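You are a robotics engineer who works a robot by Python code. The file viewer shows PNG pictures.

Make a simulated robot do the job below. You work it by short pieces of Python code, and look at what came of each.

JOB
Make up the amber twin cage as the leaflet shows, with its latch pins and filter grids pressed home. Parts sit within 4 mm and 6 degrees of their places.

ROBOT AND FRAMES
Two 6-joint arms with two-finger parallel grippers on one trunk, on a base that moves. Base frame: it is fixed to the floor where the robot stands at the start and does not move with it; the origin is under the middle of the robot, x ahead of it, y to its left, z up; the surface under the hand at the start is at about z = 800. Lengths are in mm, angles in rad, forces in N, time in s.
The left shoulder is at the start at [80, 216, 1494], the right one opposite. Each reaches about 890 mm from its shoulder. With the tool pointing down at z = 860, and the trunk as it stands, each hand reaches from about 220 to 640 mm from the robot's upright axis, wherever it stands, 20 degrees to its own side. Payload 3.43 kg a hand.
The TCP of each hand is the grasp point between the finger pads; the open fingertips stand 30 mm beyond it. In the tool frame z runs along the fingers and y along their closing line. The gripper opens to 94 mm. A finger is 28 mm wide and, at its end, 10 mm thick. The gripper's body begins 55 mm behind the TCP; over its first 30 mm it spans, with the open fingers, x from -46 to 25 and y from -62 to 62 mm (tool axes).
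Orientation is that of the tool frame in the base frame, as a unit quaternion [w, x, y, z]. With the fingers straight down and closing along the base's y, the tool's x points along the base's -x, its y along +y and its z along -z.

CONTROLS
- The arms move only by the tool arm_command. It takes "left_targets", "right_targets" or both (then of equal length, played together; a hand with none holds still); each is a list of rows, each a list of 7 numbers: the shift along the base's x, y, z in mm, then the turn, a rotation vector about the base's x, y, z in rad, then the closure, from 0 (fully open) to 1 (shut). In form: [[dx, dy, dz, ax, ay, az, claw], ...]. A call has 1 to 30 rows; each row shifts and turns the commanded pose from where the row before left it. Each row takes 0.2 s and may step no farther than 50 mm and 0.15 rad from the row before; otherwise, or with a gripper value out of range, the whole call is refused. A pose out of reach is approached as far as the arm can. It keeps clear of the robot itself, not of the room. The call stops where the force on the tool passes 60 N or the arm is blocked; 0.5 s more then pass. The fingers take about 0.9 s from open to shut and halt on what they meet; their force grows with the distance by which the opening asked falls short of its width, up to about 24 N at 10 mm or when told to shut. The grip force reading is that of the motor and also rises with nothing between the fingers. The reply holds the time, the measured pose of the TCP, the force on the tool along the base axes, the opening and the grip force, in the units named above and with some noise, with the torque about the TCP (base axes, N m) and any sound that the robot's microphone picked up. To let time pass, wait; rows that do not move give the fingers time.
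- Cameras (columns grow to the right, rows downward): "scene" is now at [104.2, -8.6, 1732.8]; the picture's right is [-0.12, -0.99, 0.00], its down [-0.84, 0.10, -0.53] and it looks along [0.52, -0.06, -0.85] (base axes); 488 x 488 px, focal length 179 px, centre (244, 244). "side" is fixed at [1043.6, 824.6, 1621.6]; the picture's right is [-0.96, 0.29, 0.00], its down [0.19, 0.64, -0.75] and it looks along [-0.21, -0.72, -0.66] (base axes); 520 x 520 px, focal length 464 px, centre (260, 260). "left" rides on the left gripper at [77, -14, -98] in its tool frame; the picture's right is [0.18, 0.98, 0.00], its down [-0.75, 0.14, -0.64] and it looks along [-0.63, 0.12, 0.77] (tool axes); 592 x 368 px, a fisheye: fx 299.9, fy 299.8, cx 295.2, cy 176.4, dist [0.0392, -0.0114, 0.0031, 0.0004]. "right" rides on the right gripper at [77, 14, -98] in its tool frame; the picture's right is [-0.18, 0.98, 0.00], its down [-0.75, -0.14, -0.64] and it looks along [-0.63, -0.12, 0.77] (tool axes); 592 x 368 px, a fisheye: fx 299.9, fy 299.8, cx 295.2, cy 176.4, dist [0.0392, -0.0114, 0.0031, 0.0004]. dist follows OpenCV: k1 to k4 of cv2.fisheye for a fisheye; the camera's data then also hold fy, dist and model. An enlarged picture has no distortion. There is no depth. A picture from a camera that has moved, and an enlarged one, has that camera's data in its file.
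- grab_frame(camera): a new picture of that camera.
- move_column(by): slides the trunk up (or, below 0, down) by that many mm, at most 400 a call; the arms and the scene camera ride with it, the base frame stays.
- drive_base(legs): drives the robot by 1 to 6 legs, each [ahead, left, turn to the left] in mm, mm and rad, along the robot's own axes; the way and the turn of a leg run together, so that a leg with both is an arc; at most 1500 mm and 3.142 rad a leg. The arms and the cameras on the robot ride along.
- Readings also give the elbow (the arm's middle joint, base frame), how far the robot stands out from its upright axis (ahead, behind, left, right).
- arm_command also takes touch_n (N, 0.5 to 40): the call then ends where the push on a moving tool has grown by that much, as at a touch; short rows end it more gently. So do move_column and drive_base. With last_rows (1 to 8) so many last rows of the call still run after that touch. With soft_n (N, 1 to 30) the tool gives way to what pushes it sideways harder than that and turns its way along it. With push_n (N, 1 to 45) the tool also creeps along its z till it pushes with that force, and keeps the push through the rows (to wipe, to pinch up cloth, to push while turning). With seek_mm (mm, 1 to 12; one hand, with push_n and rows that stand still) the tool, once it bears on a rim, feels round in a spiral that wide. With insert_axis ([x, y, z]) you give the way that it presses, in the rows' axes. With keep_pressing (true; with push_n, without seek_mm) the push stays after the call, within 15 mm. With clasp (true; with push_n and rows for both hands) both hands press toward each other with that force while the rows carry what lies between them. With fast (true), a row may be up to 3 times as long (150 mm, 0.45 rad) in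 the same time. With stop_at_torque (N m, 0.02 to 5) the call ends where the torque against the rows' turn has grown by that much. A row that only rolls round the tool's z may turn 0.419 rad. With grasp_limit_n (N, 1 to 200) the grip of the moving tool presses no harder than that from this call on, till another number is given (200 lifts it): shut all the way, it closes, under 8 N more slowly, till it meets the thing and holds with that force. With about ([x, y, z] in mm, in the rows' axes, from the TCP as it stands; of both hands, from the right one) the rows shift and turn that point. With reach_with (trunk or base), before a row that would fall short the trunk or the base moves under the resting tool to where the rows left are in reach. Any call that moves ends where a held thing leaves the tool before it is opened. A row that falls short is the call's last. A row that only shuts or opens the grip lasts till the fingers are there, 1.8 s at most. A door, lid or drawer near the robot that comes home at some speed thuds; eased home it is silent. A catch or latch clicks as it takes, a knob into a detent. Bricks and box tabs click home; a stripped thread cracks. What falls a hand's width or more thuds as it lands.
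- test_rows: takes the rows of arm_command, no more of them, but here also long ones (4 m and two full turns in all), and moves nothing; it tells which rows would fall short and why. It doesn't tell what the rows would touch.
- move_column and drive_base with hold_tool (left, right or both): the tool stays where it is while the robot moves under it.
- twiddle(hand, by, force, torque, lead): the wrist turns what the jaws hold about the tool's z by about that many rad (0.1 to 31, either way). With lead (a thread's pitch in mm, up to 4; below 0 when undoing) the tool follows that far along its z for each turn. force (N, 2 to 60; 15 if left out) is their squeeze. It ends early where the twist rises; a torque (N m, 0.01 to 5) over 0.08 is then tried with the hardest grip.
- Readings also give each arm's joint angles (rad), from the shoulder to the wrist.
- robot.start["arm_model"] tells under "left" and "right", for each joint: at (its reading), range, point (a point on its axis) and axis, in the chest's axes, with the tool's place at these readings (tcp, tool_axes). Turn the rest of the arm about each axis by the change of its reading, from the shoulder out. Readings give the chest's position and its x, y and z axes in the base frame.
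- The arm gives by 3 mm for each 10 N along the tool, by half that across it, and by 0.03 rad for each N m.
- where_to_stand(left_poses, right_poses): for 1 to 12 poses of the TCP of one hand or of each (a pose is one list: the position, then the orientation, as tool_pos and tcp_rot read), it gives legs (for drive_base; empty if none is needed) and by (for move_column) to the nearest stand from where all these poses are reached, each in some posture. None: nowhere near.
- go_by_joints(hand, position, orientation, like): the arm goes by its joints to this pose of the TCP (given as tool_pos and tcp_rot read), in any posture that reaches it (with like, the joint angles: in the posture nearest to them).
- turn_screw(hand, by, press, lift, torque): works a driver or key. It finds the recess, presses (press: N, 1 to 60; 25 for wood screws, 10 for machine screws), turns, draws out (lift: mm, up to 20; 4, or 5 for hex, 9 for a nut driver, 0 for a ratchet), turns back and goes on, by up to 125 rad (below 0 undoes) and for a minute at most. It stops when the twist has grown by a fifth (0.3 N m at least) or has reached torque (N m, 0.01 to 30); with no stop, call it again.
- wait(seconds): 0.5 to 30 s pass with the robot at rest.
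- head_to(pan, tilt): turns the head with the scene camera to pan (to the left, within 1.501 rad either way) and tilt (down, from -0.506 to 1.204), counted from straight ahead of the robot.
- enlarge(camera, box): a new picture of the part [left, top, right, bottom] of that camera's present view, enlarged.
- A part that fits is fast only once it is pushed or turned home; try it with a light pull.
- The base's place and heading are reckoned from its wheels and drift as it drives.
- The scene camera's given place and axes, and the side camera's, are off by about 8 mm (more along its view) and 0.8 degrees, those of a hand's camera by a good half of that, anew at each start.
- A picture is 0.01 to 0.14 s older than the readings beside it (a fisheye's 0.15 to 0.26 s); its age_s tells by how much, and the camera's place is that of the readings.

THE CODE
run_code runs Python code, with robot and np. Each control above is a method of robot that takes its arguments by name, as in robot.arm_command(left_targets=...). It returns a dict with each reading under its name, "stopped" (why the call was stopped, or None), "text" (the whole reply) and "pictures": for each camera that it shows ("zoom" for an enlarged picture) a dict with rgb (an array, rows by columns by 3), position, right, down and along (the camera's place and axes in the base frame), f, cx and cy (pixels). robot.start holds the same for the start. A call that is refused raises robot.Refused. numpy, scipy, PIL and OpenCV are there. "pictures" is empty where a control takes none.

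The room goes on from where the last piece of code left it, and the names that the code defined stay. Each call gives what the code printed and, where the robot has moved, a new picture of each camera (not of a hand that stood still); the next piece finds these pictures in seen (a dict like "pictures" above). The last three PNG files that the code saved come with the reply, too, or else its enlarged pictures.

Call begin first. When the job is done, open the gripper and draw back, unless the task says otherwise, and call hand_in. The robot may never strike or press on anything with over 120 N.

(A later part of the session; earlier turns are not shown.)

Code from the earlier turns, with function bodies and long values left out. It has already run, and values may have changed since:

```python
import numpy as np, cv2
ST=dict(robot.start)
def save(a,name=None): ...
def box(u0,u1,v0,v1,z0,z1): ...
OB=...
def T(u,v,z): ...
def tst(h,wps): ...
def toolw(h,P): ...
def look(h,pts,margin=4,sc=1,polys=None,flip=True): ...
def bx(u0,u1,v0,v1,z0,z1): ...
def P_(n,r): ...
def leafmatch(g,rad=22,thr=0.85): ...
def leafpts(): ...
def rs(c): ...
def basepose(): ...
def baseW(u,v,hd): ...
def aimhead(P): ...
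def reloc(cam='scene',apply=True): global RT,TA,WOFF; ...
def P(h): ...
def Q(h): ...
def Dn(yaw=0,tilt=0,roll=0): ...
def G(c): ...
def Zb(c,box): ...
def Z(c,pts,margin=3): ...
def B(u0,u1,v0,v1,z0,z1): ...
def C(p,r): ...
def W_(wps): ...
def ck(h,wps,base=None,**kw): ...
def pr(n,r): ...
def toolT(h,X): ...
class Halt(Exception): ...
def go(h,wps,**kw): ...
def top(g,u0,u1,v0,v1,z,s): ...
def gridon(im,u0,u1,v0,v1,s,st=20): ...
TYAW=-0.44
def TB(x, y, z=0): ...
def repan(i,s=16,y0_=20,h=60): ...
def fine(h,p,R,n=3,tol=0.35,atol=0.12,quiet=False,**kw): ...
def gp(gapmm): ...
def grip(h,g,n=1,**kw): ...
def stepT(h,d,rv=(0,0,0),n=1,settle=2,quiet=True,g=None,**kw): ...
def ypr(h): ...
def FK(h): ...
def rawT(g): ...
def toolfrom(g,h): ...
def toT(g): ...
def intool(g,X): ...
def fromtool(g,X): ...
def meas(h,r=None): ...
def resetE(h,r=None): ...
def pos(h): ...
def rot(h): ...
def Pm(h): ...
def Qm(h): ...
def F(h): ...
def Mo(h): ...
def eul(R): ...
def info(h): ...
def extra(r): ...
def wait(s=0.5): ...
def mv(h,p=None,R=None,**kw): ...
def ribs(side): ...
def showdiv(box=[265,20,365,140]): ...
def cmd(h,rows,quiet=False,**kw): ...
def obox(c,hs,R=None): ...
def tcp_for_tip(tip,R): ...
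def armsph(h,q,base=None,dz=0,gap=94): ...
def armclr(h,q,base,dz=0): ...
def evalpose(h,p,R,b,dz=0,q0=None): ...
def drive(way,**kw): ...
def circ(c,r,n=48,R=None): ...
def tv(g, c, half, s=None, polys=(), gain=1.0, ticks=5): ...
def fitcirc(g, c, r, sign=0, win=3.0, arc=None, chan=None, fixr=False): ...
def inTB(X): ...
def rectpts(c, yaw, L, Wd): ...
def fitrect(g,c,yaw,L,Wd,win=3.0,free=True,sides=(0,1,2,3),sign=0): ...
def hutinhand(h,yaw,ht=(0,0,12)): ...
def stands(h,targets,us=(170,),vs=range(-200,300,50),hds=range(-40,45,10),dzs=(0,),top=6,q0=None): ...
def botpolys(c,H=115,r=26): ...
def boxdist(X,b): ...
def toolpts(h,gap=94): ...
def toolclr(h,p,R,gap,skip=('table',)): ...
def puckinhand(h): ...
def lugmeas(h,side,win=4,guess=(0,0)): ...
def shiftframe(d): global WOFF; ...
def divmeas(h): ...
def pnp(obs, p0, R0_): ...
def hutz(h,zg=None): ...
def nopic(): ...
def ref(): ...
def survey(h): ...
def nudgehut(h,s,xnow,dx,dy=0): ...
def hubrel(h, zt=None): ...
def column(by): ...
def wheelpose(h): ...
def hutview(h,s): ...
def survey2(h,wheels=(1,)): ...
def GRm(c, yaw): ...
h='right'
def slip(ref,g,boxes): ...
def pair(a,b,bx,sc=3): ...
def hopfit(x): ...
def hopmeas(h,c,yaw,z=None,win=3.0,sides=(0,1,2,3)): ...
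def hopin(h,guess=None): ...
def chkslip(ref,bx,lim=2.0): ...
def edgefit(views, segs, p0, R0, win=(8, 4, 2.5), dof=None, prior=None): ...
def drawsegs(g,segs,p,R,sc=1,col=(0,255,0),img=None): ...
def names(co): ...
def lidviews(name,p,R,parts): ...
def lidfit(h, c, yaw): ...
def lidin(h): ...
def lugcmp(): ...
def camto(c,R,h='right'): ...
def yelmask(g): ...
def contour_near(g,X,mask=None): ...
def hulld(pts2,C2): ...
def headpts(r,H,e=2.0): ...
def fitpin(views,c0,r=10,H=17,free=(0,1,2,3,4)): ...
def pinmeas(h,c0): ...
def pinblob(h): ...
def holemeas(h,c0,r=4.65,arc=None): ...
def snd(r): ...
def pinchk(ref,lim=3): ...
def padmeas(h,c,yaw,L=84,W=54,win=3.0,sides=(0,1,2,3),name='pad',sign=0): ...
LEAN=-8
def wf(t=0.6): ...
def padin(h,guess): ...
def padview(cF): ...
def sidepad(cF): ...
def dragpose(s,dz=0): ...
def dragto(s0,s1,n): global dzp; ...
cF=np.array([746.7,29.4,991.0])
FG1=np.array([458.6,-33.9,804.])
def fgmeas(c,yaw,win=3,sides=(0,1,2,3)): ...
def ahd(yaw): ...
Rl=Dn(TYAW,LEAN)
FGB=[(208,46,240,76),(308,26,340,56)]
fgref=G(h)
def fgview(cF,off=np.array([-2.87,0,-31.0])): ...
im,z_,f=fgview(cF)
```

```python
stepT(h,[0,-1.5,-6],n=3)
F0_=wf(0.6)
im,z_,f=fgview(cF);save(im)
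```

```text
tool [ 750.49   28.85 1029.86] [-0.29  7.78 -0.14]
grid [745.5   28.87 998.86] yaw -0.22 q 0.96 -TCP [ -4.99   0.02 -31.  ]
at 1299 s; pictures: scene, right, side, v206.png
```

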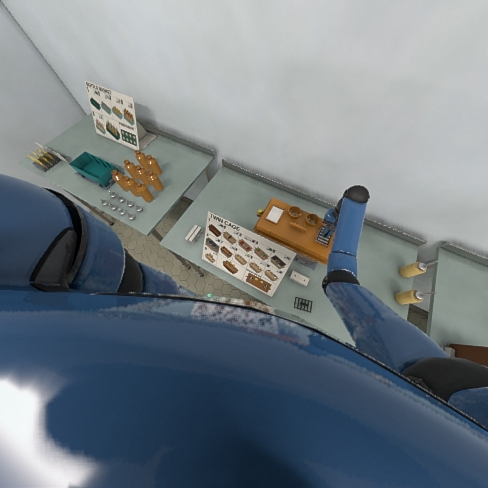

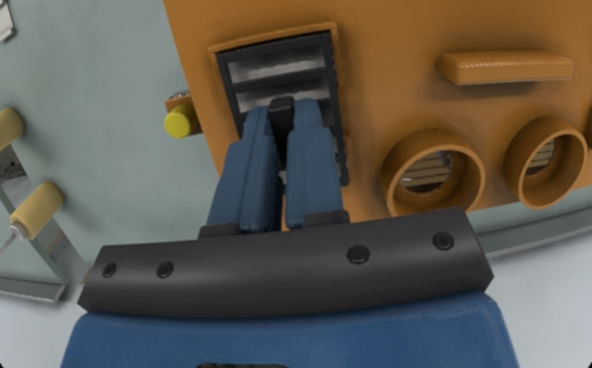

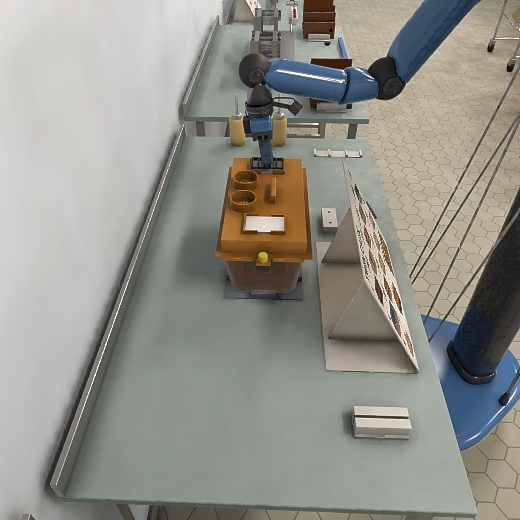

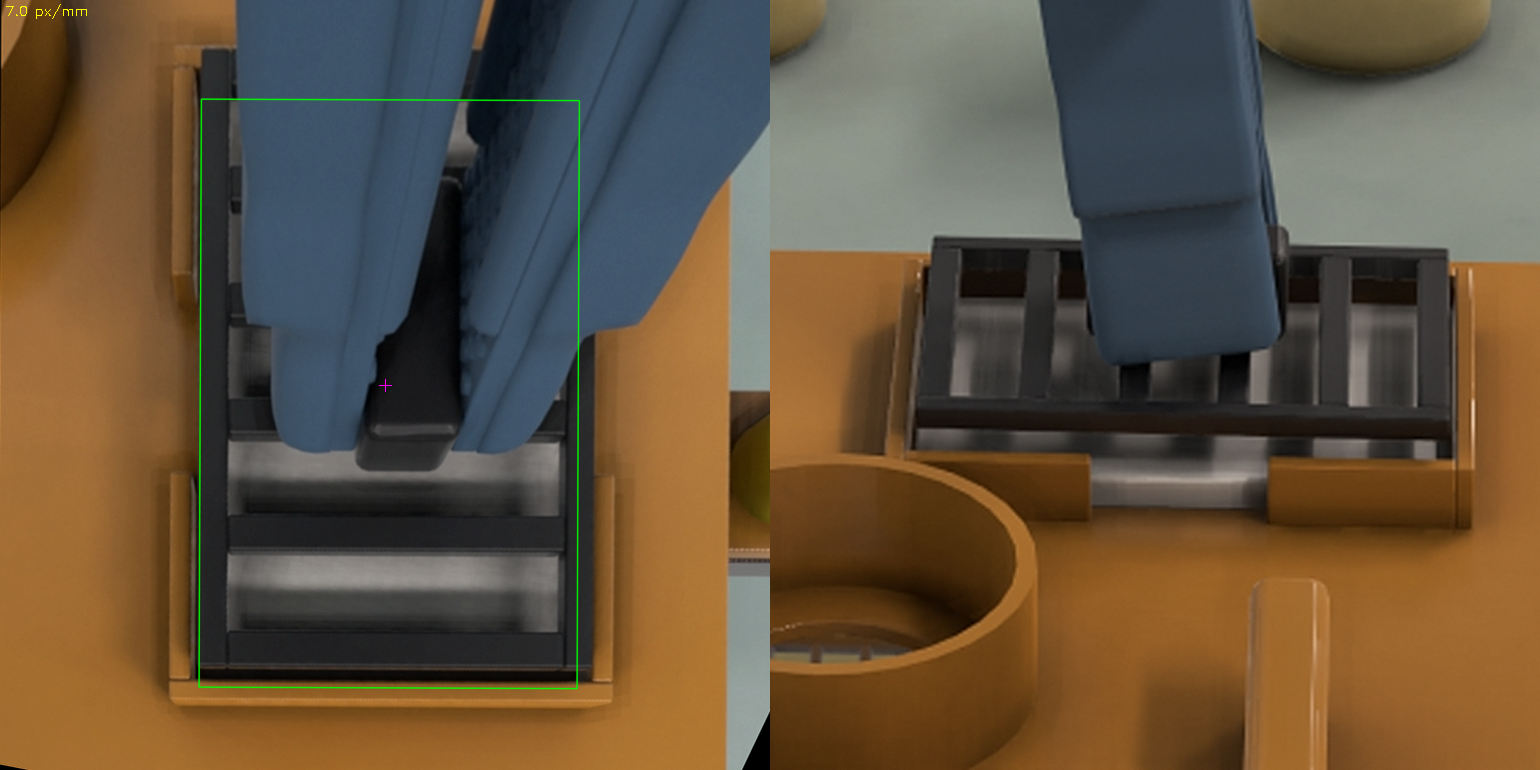

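```python
stepT(h,[0,-0.3,-2.5],n=2)
for i in range(10):
    r=stepT(h,[0,0,-1.0],n=1)
    dF=wf(0.5)-F0_;print(dF.round(1),Pm(h).round(1),P(h).round(1),Mo(h).round(2),snd(r) if False else '')
    if np.abs(dF).max()>3: break
im,z_,f=fgview(cF);save(im)
```

```text
[ 0.4 -1.1  1.1] [ 749.9   30.4 1025.1] [ 750.    28.6 1026.1] [0.01 0.03 0.  ] 
[ 0.6 -0.2  1.3] [ 748.9   29.7 1025.5] [ 750.    28.6 1025.1] [ 0.01 -0.01 -0.01] 
[-0.7  0.3 -0.7] [ 749.3   29.9 1025.2] [ 750.    28.6 1024.1] [0.   0.02 0.  ] 
[0.8 0.3 0.3] [ 751.5   29.6 1024.1] [ 750.    28.6 1023.1] [-0.    0.01 -0.02] 
  | heard: snap
[ 0.8 -2.5  2.5] [ 750.8   31.  1022.5] [ 750.    28.6 1022.1] [-0.    0.09 -0.02] 
[ 1.4 -2.8  4.2] [ 750.6   31.2 1022.5] [ 750.    28.6 1021.1] [-0.01  0.2  -0.02] 
tool [ 750.69   31.54 1022.45] [-0.25  8.06 -0.09]
grid [746.1   32.18 991.45] yaw -0.41 q 0.95 -TCP [ -4.59   0.64 -31.  ]
at 1307 s; pictures: scene, right, side, v207.png
```

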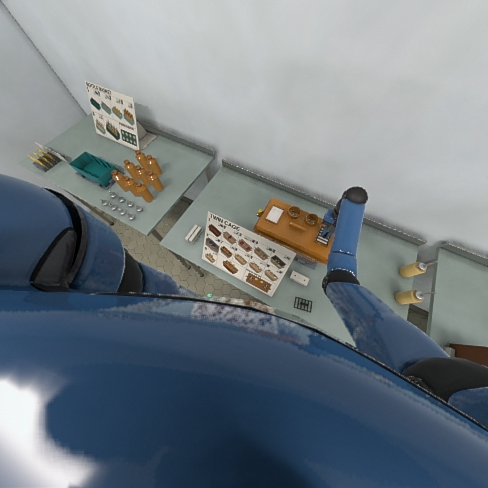

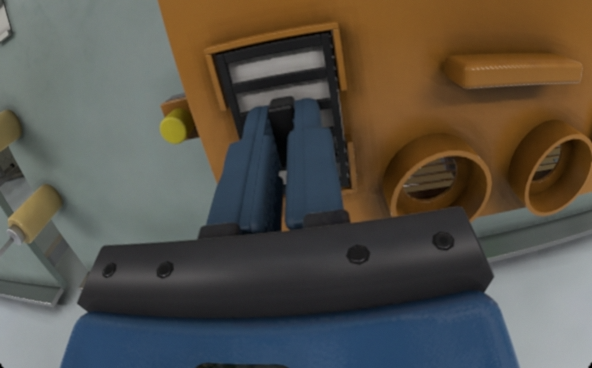

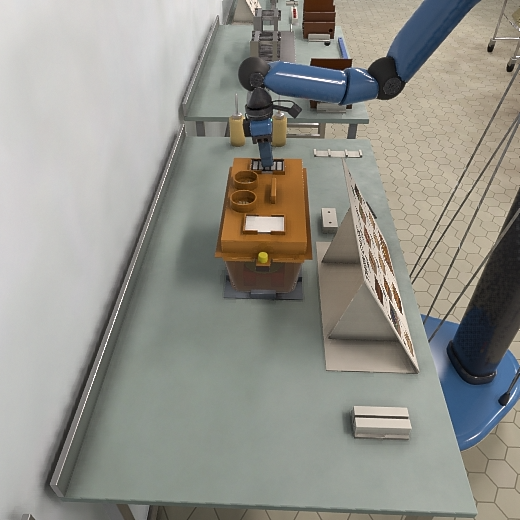

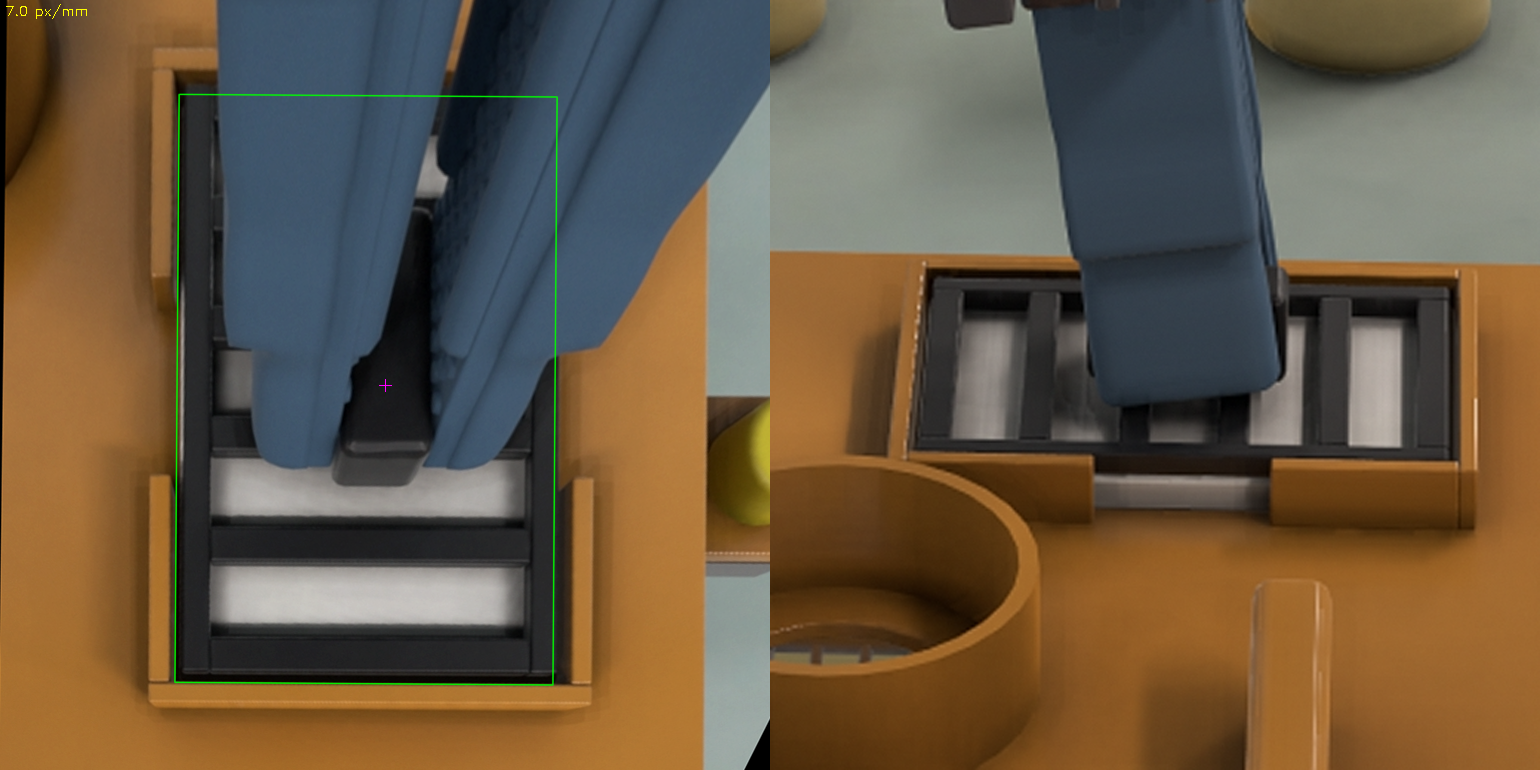

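```python
stepT(h,[0.2,-0.4,0],n=1)
for i in range(8):
    r=stepT(h,[0,0,-1.0],n=1)
    dF=wf(0.5)-F0_;print(dF.round(1),Pm(h).round(1),P(h).round(1),Mo(h).round(2))
    if dF[2]>14 or np.abs(dF[:2]).max()>8: break
im1,z_,f=fgview(cF)
print('pull')
for i in range(14):
    r=stepT(h,[0,0,1.0 if dF[2]>2 else 0.6],n=1)
    dF=wf(0.5)-F0_;print(dF.round(1),Pm(h).round(1),P(h).round(1),Mo(h).round(2))
    if dF[2]<-3 or Pm(h)[2]>1024.5: break
im,z_,f=fgview(cF);save(np.hstack([im1[:,770:],im[:,770:]]))
```

```text
[ 0.7 -1.9  4.5] [ 750.6   31.2 1022.4] [ 750.2   28.2 1020.1] [-0.03  0.17 -0.03]
[ 1.5 -1.2  3.6] [ 750.6   31.2 1022.5] [ 750.2   28.2 1019.1] [-0.03  0.19 -0.05]
[ 2.  -3.6  8.2] [ 750.5   31.2 1022.5] [ 750.2   28.2 1018.1] [-0.05  0.25 -0.01]
[ 0.1 -0.9  8.5] [ 750.5   31.2 1022.4] [ 750.2   28.2 1017.1] [-0.02  0.25 -0.02]
[ 1.2 -0.7 12.3] [ 749.8   30.2 1021.9] [ 750.2   28.2 1016.1] [-0.    0.28 -0.06]
[-1.1 -0.8 13.1] [ 749.8   30.2 1021.8] [ 750.2   28.2 1015.1] [-0.01  0.25 -0.07]
[-0.9 -1.5 16.1] [ 749.8   30.2 1021.8] [ 750.2   28.2 1014.1] [-0.06  0.24  0.01]
tool [ 749.62   30.11 1021.54] [-0.32  8.07 -0.12]
grid [745.07  30.75 990.54] yaw -0.51 q 0.93 -TCP [ -4.54   0.64 -31.  ]
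pull
[-1.4 -0.3 15.9] [ 749.8   30.2 1021.8] [ 750.2   28.2 1015.1] [-0.01  0.26 -0.03]
[-1.1 -0.7 13.3] [ 750.    30.4 1022.3] [ 750.2   28.2 1016.1] [ 0.    0.17 -0.02]
[-0.3 -2.1  9.1] [ 750.1   30.5 1022.3] [ 750.2   28.2 1017.1] [-0.01  0.15 -0.04]
[ 0.4 -2.4  7.1] [ 750.1   30.5 1022.3] [ 750.2   28.2 1018.1] [-0.02  0.11 -0.02]
[-0.7 -1.4  5.5] [ 750.1   30.5 1022.3] [ 750.2   28.2 1019.1] [-0.02  0.1  -0.06]
[ 0.3 -1.4  3.2] [ 750.1   30.5 1022.3] [ 750.2   28.2 1020.1] [-0.03  0.09 -0.04]
[0.3 2.3 0.9] [ 750.2   30.4 1022.3] [ 750.2   28.2 1021.1] [ 0.04  0.04 -0.02]
[ 0.3  0.1 -0.6] [ 750.4   30.2 1022.3] [ 750.2   28.2 1021.7] [ 0.01  0.07 -0.01]
[ 0.1 -0.4 -3.8] [ 750.8   30.8 1022. ] [ 750.2   28.2 1022.3] [-0.01  0.01 -0.01]
tool [ 750.77   31.   1021.93] [-0.07  7.89 -0.09]
grid [746.34  31.58 990.93] yaw -0.23 q 0.94 -TCP [ -4.43   0.58 -31.  ]
at 1327 s; pictures: scene, side, v208.png
```

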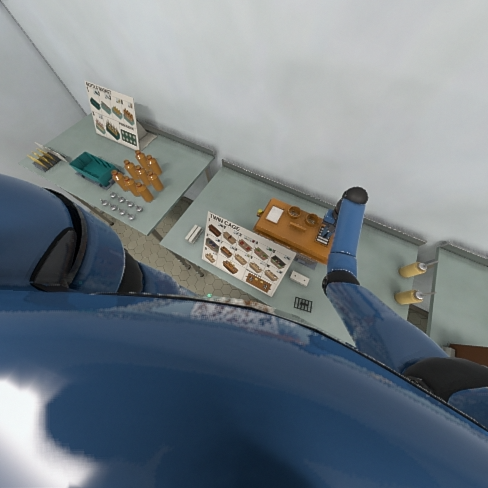

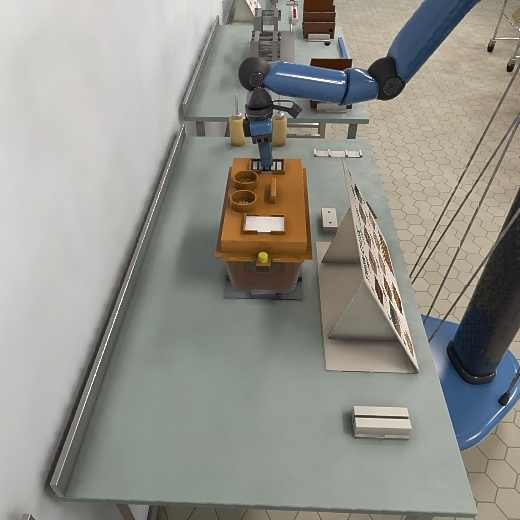

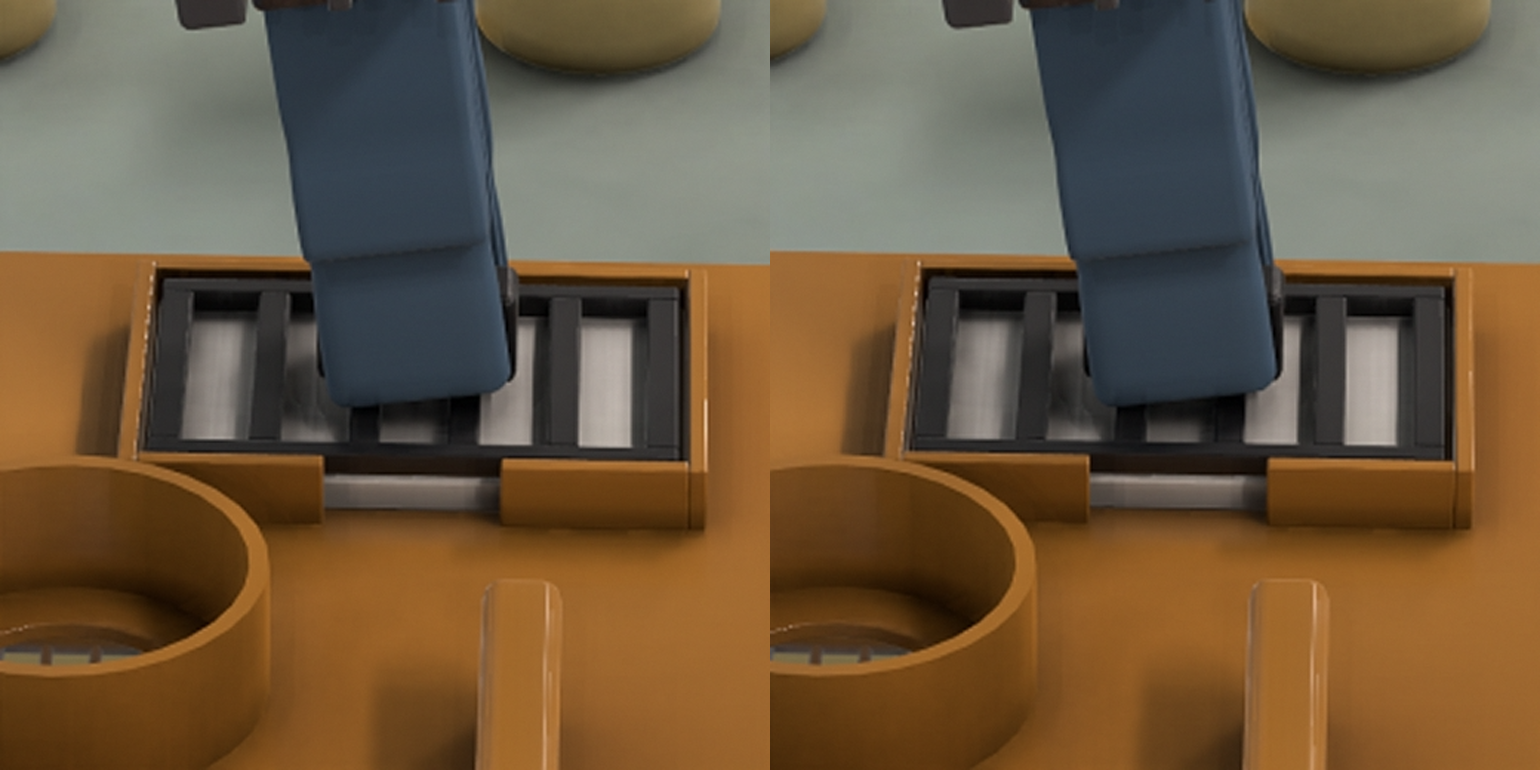

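```python
print(wf(1.0)-F0_)
stepT(h,[0,0,-3.5],n=3);print(wf(0.6)-F0_)
stepT(h,[0,0,2.6],n=3);print(wf(0.6)-F0_)
grip(h,gp(14),2);grip(h,gp(26),2);wait(0.4)
stepT(h,[0,0,30],n=6)
grip(h,gp(70),2);wait(0.5)
im,z_=padview(cF);save(im)
```

```text
[-1.13  -1.021 -4.9  ]
[ 2.57  -1.022  5.3  ]
[ 0.564 -3.189  2.9  ]
right cmd [ 750.2   28.2 1021.4] meas [ 750.4   31.2 1021.5] ypr [-0.3  8.  -0. ] F [ 0.1 -0.2 -0.2] M [-0.02  0.   -0.01] gap 14.0 gf 0.0 t 1332.4
right cmd [ 750.2   28.2 1021.4] meas [ 750.5   31.  1021.2] ypr [-0.3  8.  -0. ] F [ 0.  -0.3  0. ] M [-0.03  0.04 -0.01] gap 26.2 gf 0.0 t 1333.4
Traceback (most recent call last):
  File "code267", line 4, in <module>
    grip(h,gp(14),2);grip(h,gp(26),2);wait(0.4)
                                      ~~~~^^^^^
  File "code44", line 48, in wait
    r=upd(robot.wait(seconds=s));extra(r);return r
          ~~~~~~~~~~^^^^^^^^^^^
Refused: 0.4 is not a number from 0.5 to 30
at 1333 s; pictures: scene, right, side
```

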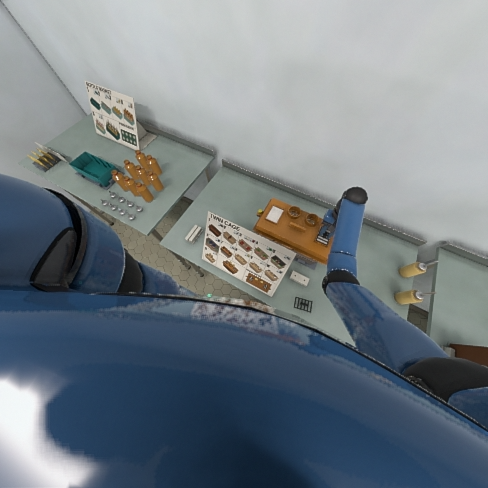

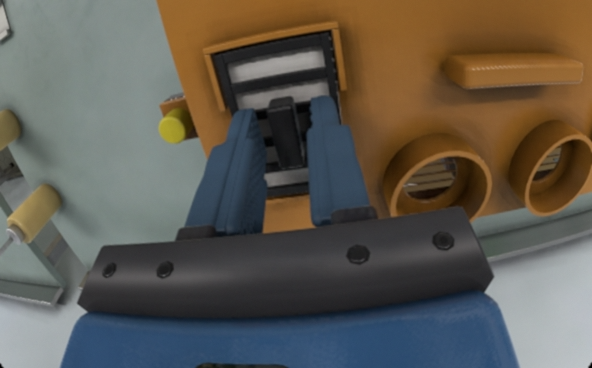

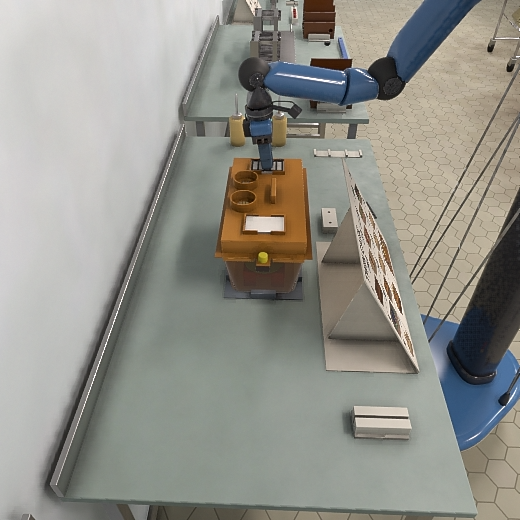

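```python
resetE(h)
stepT(h,[4,0,26],n=6)
grip(h,gp(70),2);wait(0.5)
im,z_=padview(cF);save(im)
OB['fgR']=obox(*([np.array([747,30,0])]*1),0,0,0) if False else OB['frR']
for yaw in (102,-78):
  R1=Dn(yaw,LEAN)
  for b in [None,(120,130,10),(100,140,10),(130,-20,30),(160,-20,40)]:
    print(yaw,b);ck(h,[([560,-60,930],Dn(yaw/2,0)),([459,-34,880],R1),([459,-34,836],R1)],base=b,gap=40,skip=('table',))
```

```text
right cmd [ 755.    31.4 1047.7] meas [ 755.4   31.7 1047.9] ypr [-0.3  7.9 -0.1] F [-0.   0.4 -0.3] M [-0.02 -0.01  0.02] gap 69.6 gf 0.0 t 1336.8
tool [ 755.69   32.09 1047.82] [-0.28  7.92 -0.14]
102 None
[560. -60. 930.] err 0.0 mar 0.04 [ 0.19 -0.18  0.    1.85  0.   -1.67 -0.9 ] clr (-8, 'lid', 'finger')
[459. -34. 880.] err 0.0 mar 0.36 [-0.09 -0.43  0.    1.88 -0.14 -1.45 -1.49] clr (33, 'pins', 'finger')
[459. -34. 836.] err 0.0 mar 0.62 [-0.09 -0.4   0.    1.71 -0.14 -1.33 -1.47] clr (48, 'pins', 'finger')
102 (120, 130, 10)
[560. -60. 930.] err 0.0 mar 0.05 [ 0.15 -0.09  0.    1.76  0.   -1.67 -0.86] clr (-4, 'lid', 'finger')
[459. -34. 880.] err 0.0 mar 0.35 [-0.11 -0.34  0.    1.82 -0.14 -1.49 -1.49] clr (33, 'pins', 'finger')
[459. -34. 836.] err 0.0 mar 0.59 [-0.11 -0.31  0.    1.65 -0.14 -1.35 -1.47] clr (48, 'pins', 'finger')
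102 (100, 140, 10)
[560. -60. 930.] err 0.0 mar 0.05 [ 0.18 -0.03  0.    1.7   0.   -1.67 -0.89] clr (1, 'lid', 'finger')
[459. -34. 880.] err 0.0 mar 0.35 [-0.04 -0.3   0.    1.78 -0.14 -1.49 -1.55] clr (33, 'pins', 'finger')
[459. -34. 836.] err 0.0 mar 0.59 [-0.04 -0.26  0.    1.61 -0.14 -1.35 -1.53] clr (48, 'pins', 'finger')
102 (130, -20, 30)
[560. -60. 930.] err 0.0 mar 0.03 [ 0.12 -0.23  0.    1.89  0.   -1.66 -0.49] clr (-16, 'lid', 'finger')
[459. -34. 880.] err 0.0 mar 0.36 [-0.31 -0.37  0.    1.83 -0.11 -1.55 -0.94] clr (33, 'pins', 'finger')
[459. -34. 836.] err 0.0 mar 0.52 [-0.31 -0.33  0.    1.67 -0.11 -1.42 -0.93] clr (48, 'pins', 'finger')
102 (160, -20, 40)
[560. -60. 930.] err 0.0 mar 0.02 [ 0.34 -0.4   0.    2.02 -0.   -1.62 -0.54] clr (-19, 'lid', 'finger')
[459. -34. 880.] err 0.0 mar 0.40 [-0.24 -0.52  0.    1.93 -0.1  -1.5  -0.83] clr (33, 'pins', 'finger')
[459. -34. 836.] err 0.0 mar 0.57 [-0.24 -0.48  0.    1.76 -0.11 -1.37 -0.81] clr (48, 'pins', 'finger')
-78 None
[560. -60. 930.] err 0.0 mar 0.04 [ 0.19 -0.18  0.    1.85  0.   -1.67  0.67] clr (-18, 'lid', 'finger')
[459. -34. 880.] err 0.0 mar 0.36 [ 0.2  -0.42  0.    1.87  0.14 -1.48  1.33] clr (32, 'pins', 'finger')
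[459. -34. 836.] err 0.0 mar 0.59 [ 0.2  -0.39  0.    1.7   0.14 -1.35  1.31] clr (48, 'pins', 'finger')
-78 (120, 130, 10)
[560. -60. 930.] err 0.0 mar 0.05 [ 0.15 -0.09  0.    1.76  0.   -1.67  0.71] clr (-14, 'lid', 'finger')
[459. -34. 880.] err 0.0 mar 0.36 [ 0.15 -0.33  0.    1.81  0.14 -1.5   1.38] clr (32, 'pins', 'finger')
[459. -34. 836.] err 0.0 mar 0.57 [ 0.15 -0.3   0.    1.64  0.14 -1.37  1.36] clr (48, 'pins', 'finger')
-78 (100, 140, 10)
[560. -60. 930.] err 0.0 mar 0.06 [ 0.18 -0.03  0.    1.7   0.   -1.67  0.68] clr (-3, 'lid', 'finger')
[459. -34. 880.] err 0.0 mar 0.35 [ 0.19 -0.28  0.    1.77  0.14 -1.52  1.34] clr (32, 'pins', 'finger')
[459. -34. 836.] err 0.0 mar 0.55 [ 0.19 -0.25  0.    1.6   0.14 -1.39  1.32] clr (48, 'pins', 'finger')
-78 (130, -20, 30)
[560. -60. 930.] err 0.0 mar 0.03 [ 0.12 -0.23  0.    1.89  0.   -1.66  1.08] clr (-12, 'lid', 'finger')
[459. -34. 880.] err 0.0 mar 0.38 [-0.06 -0.44  0.    1.88  0.13 -1.39  1.93] clr (32, 'pins', 'finger')
[459. -34. 836.] err 0.0 mar 0.68 [-0.06 -0.4   0.    1.71  0.14 -1.26  1.91] clr (48, 'pins', 'finger')
-78 (160, -20, 40)
[560. -60. 930.] err 0.0 mar 0.02 [ 0.34 -0.4   0.    2.02 -0.   -1.62  1.03] clr (-11, 'lid', 'finger')
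[459. -34. 880.] err 0.0 mar 0.43 [ 0.1  -0.6   0.    1.97  0.13 -1.31  1.93] clr (32, 'pins', 'finger')
[459. -34. 836.] err 0.0 mar 0.57 [ 0.1  -0.56  0.    1.8   0.14 -1.19  1.91] clr (48, 'pins', 'finger')
at 1337 s; pictures: scene, right, side, v209.png
```

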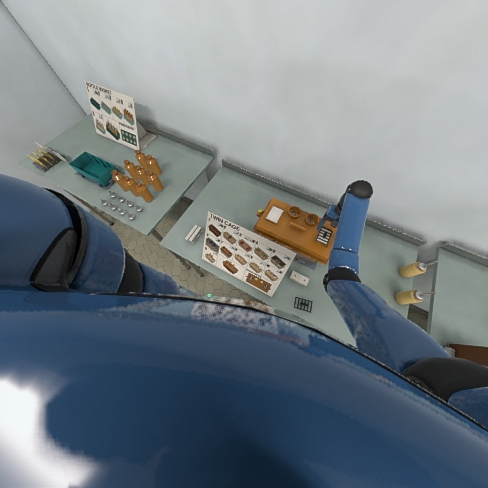

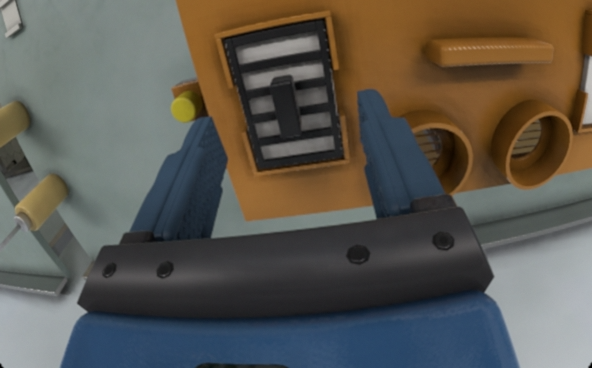

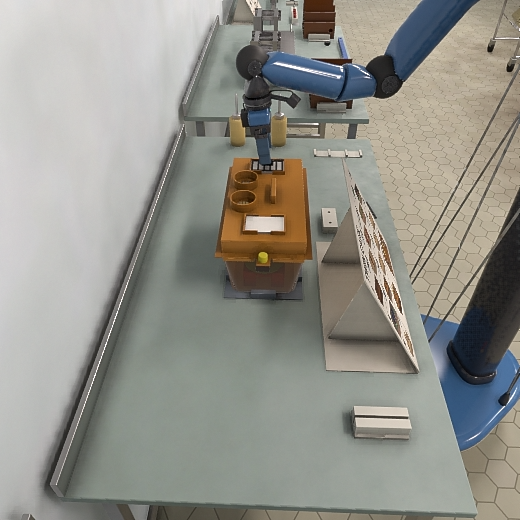

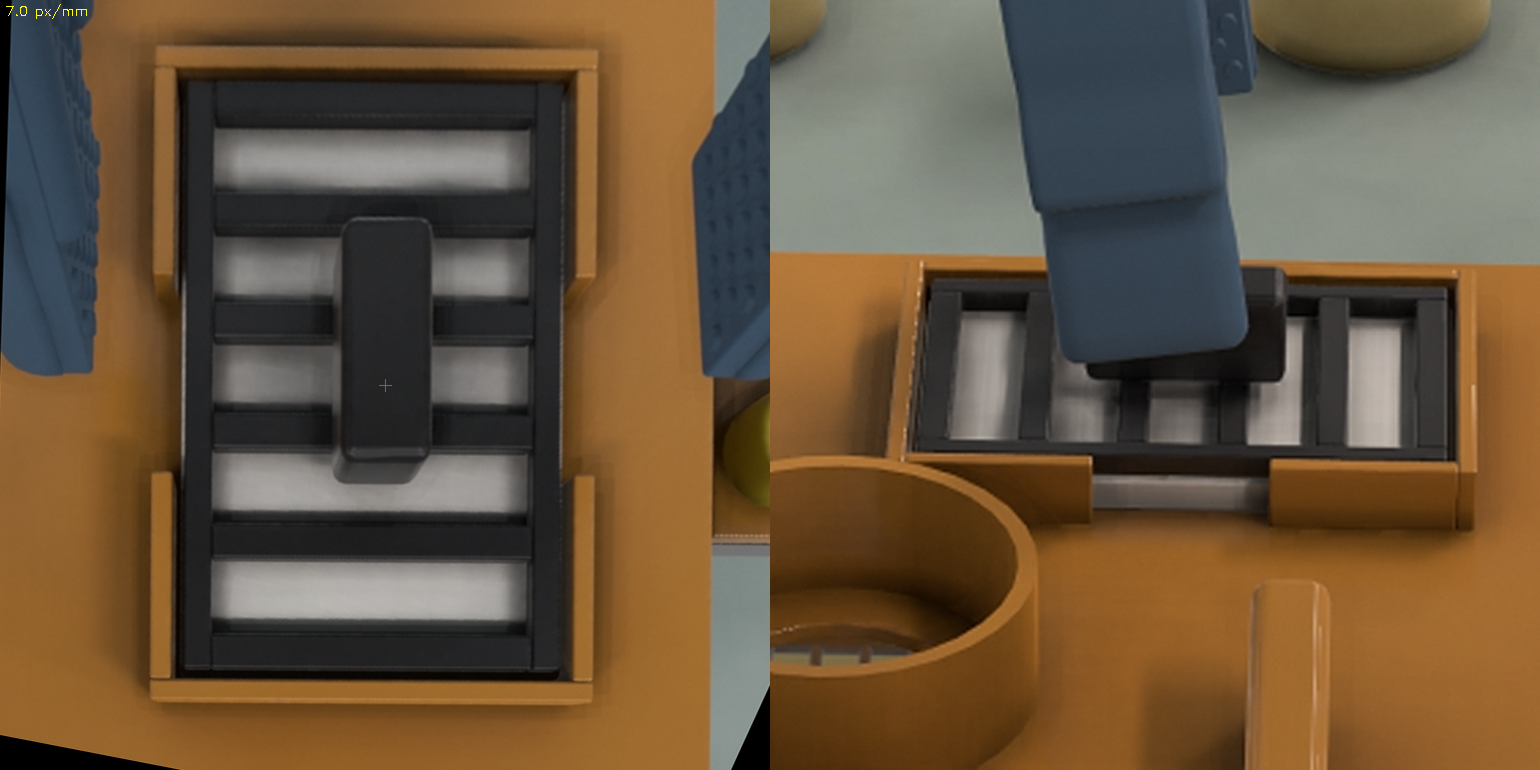

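```python
OB['fgR']=box(731,764,23,37,985,1009)
go(h,[([760,30,1062],Dn(0,0))],gap=70,mind=10,verbose=False)
drive([(120,-20,10.8)],mind=18)
aimhead(T(490,330,930));reloc()
grip(h,gp(40),1)
R1=Dn(102,LEAN)
wps=[([690,-150,1010],Dn(10,0)),([560,-130,915],Dn(50,0)),([459,-34,882],R1)]
print(ck(h,wps,gap=40));tst(h,W_(wps+[([459,-31,836],R1)]))
```

```text
right cmd [ 760.2   30.  1062. ] meas [ 760.5   30.  1062.1] ypr [-0.3 -0.1 -0.2] F [ 0.1 -0.5  0.4] M [-0.01 -0.   -0.01] gap 69.6 gf 0.0 t 1338.3
legs [[-56.38, -154.89, -0.0]] clear (25, 'fgR', 'finger', 'right')
stopped: None base [128.2 -30.3  10.7]
reloc n 119 shift [0.3 0.1] deg 0.03 res 0.05
base [127.7 -29.8  10.6]
right cmd [ 734.4 -141.3 1061.8] meas [ 734.5 -138.9 1061. ] ypr [-0.4 -0.1 -0.1] F [-1.1  0.1 -0.2] M [-0.   -0.02 -0.01] gap 39.8 gf 0.0 t 1344.1
[ 690. -150. 1010.] err 0.0 mar 0.12 [ 0.01  0.29  0.    1.55  0.   -1.84 -0.01] clr (72, 'pinR', 'finger')
[ 560. -130.  915.] err 0.0 mar 0.20 [-0.11 -0.07  0.    1.69  0.   -1.63 -0.58] clr (70, 'lidfl', 'finger')
[459. -34. 882.] err 0.0 mar 0.39 [-0.62 -0.13  0.    1.64 -0.12 -1.59 -0.97] clr (44, 'pins', 'finger')
True
at 1344 s; pictures: scene, right, left, side, 3297_zoom.png
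```

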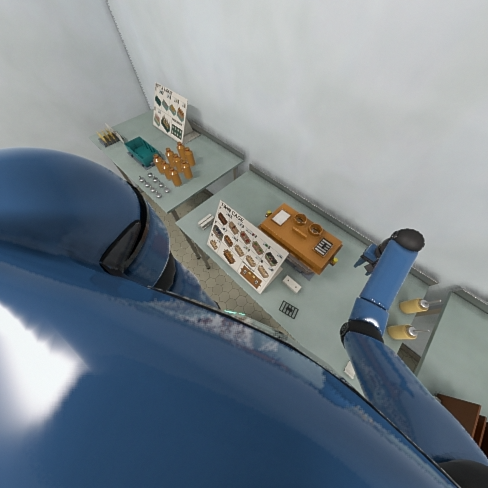

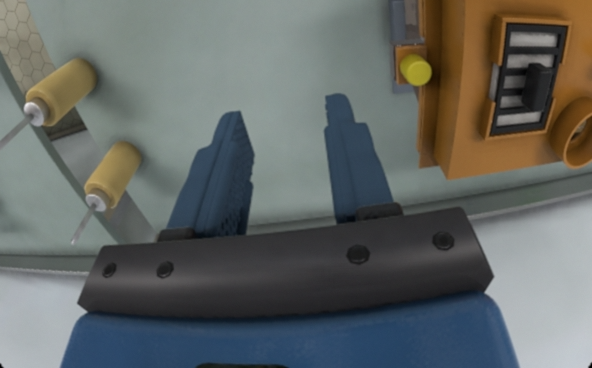

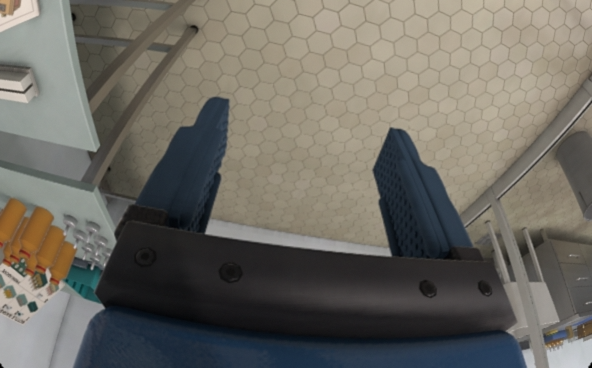

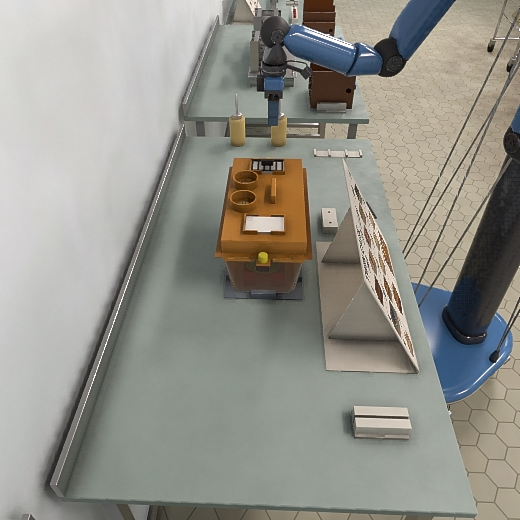

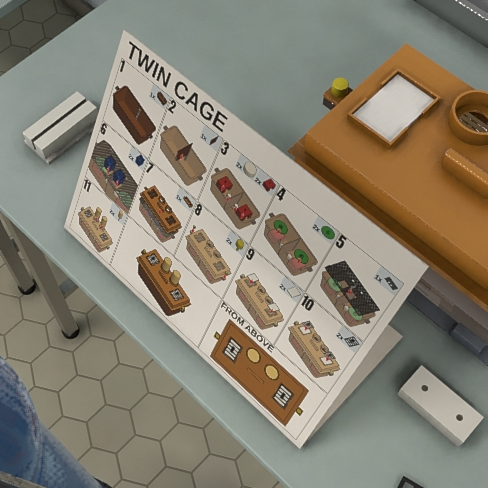

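```python
go(h,wps,gap=40,verbose=False)
wait(0.5)
f,d,dy,z_=fgmeas(FG1,102,win=6)
im0=tv(z_,f[0],55,s=7,polys=[rectpts(f[0],f[1],f[2],f[3])],gain=1.6)
if f[4]<0.8 or np.hypot(*d[:2])>9: save(im0);raise Halt('fit')
grip(h,gp(26),1)
dd=d+3.0*ahd(f[1]);dd[2]=0
stepT(h,dd+[0,0,-22],rv=[0,0,dy],n=3);stepT(h,[0,0,-13],n=3)
wait(0.5)
f,d,dy,z_=fgmeas(f[0],f[1],win=2.5)
save(np.hstack([im0,tv(z_,f[0],55,s=7,polys=[rectpts(f[0],f[1],f[2],f[3])],gain=1.6)]))
```

```text
right cmd [457.2 -33.9 882.2] meas [455.5 -33.8 882.5] ypr [102.    8.2  -0. ] F [-0.3  0.8  0.6] M [-0.02  0.03 -0.01] gap 39.8 gf 0.0 t 1347.9
fg [458.   -34.47 804.  ] yaw 101.79 L 83.6 W 53.6 q 0.99 | -TCP [  2.84  -0.44 -78.17] dyaw -0.10
right cmd [457.2 -33.9 882.2] meas [455.6 -33.7 882.3] ypr [101.9   8.1  -0. ] F [-0.7 -0.2  0.4] M [0.03 0.   0.01] gap 25.8 gf 0.1 t 1349.2
fg [458.7 -33.1 804. ] yaw 102.06 L 84.0 W 54.7 q 0.89 | -TCP [ -0.36  -3.57 -44.48] dyaw 0.06
at 1352 s; pictures: scene, right, side, v210.png
```

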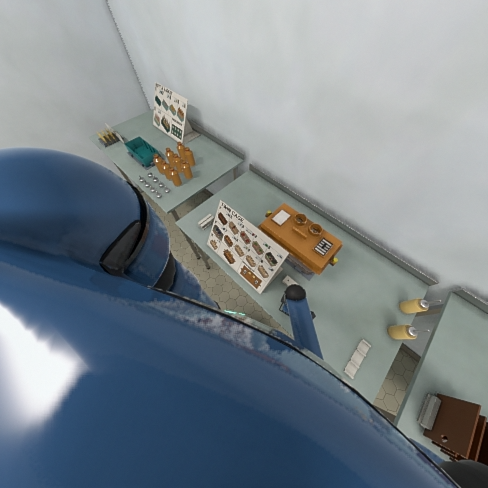

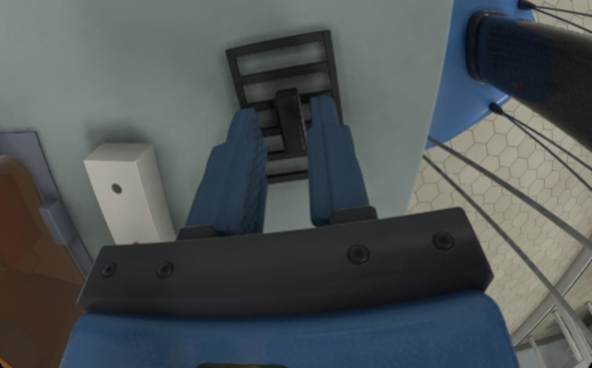

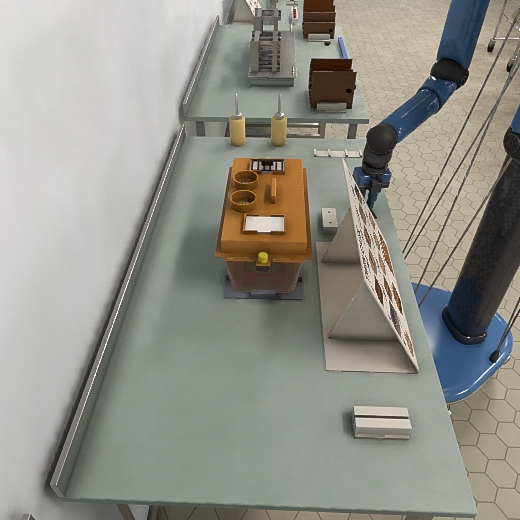

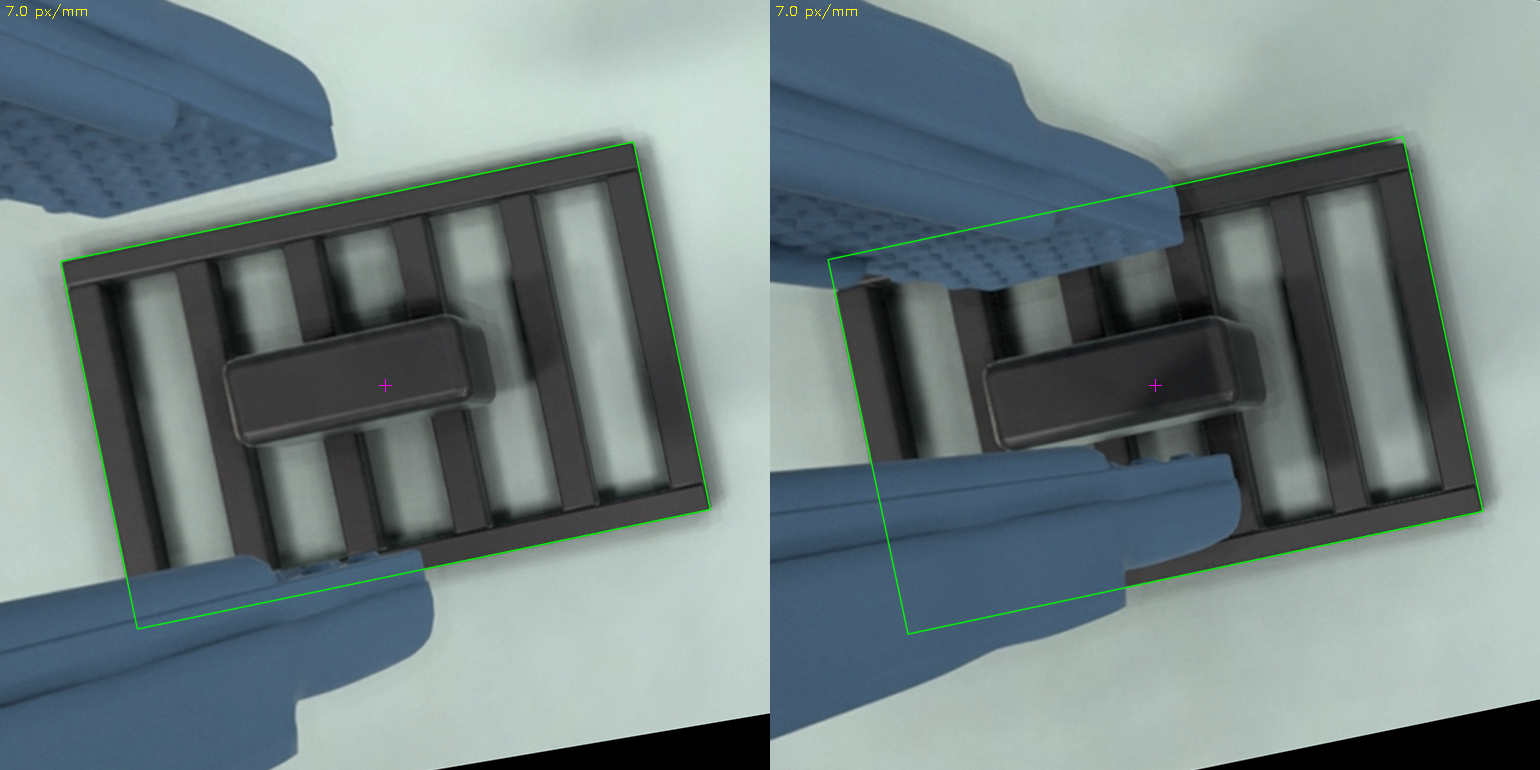

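```python
dd=d+3.0*ahd(102);dd[2]=0
stepT(h,dd+[-0.3,0,-6],rv=[0,0,dy],n=2)
n_=Pm(h)[2]-835.3
r=stepT(h,[0,0,-n_],n=12,settle=0,touch_n=2.5,quiet=False)
print(wf(0.5),Pm(h),P(h))
if r['stopped']: stepT(h,[0,0,0.8],n=1);print(wf(0.5))
f,d,dy,z_=fgmeas(f[0],f[1],win=2.5)
grip(h,gp(16),2);grip(h,gp(10),2);grip(h,1.0,2);print(wf(0.5))
f,d,dy,z_=fgmeas(f[0],f[1],win=2.5)
fgref=G(h);im0=tv(z_,f[0],55,s=7,polys=[rectpts(f[0],f[1],f[2],f[3])],gain=1.6)
for dz in (10,20,25):
    stepT(h,[0,0,dz],n=4);g=chkslip(fgref,FGB,lim=3)
save(np.hstack([fgref['rgb'],g['rgb']]))
```

```text
STOPPED: touch row 12/12
right cmd [458.2 -31.1 835.4] meas [459.1 -30.9 835.4] ypr [101.9   8.2  -0.1] F [ 0.4 -0.1  1. ] M [-0.01 -0.   -0.02] gap 25.8 gf 0.0 t 1356.0
[-0.755 -0.575  1.5  ] [459.057 -30.946 835.4  ] [458.153 -31.128 835.4  ]
[ 0.854 -0.025 -0.5  ]
fg [458.05 -32.59 804.  ] yaw 101.92 L 84.2 W 54.9 q 0.93 | -TCP [  1.46  -3.3  -32.16] dyaw 0.01
right cmd [458.2 -31.1 836.2] meas [457.1 -29.4 835.6] ypr [101.9   8.2  -0. ] F [ 0.6 -0.4  0. ] M [-0.04 -0.   -0.01] gap 15.7 gf 0.2 t 1359.3
right cmd [458.2 -31.1 836.2] meas [457.2 -29.4 835.3] ypr [101.9   8.2  -0. ] F [-0.2 -0.4  0.2] M [-0.02 -0.01 -0.05] gap 11.6 gf 5.1 t 1360.1
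right cmd [458.2 -31.1 836.2] meas [458.4 -29.6 835.8] ypr [102.    8.2  -0.1] F [-0.4 -0.  -0.6] M [ 0.03  0.02 -0.04] gap 11.0 gf 23.1 t 1361.1
[ 0.48  -0.787 -0.4  ]
fg [458.82 -32.74 804.  ] yaw 101.99 L 84.2 W 54.1 q 0.88 | -TCP [  0.99  -3.45 -31.63] dyaw 0.05
z 846 [(0.0, 0.5, 0.97), (0.0, 0.25, 0.96)]
z 866 [(-0.5, -0.25, 0.93), (0.5, 0.0, 0.92)]
z 891 [(-1.0, -0.25, 0.85), (0.75, -0.25, 0.87)]
at 1366 s; pictures: scene, right, side, v211.png
```

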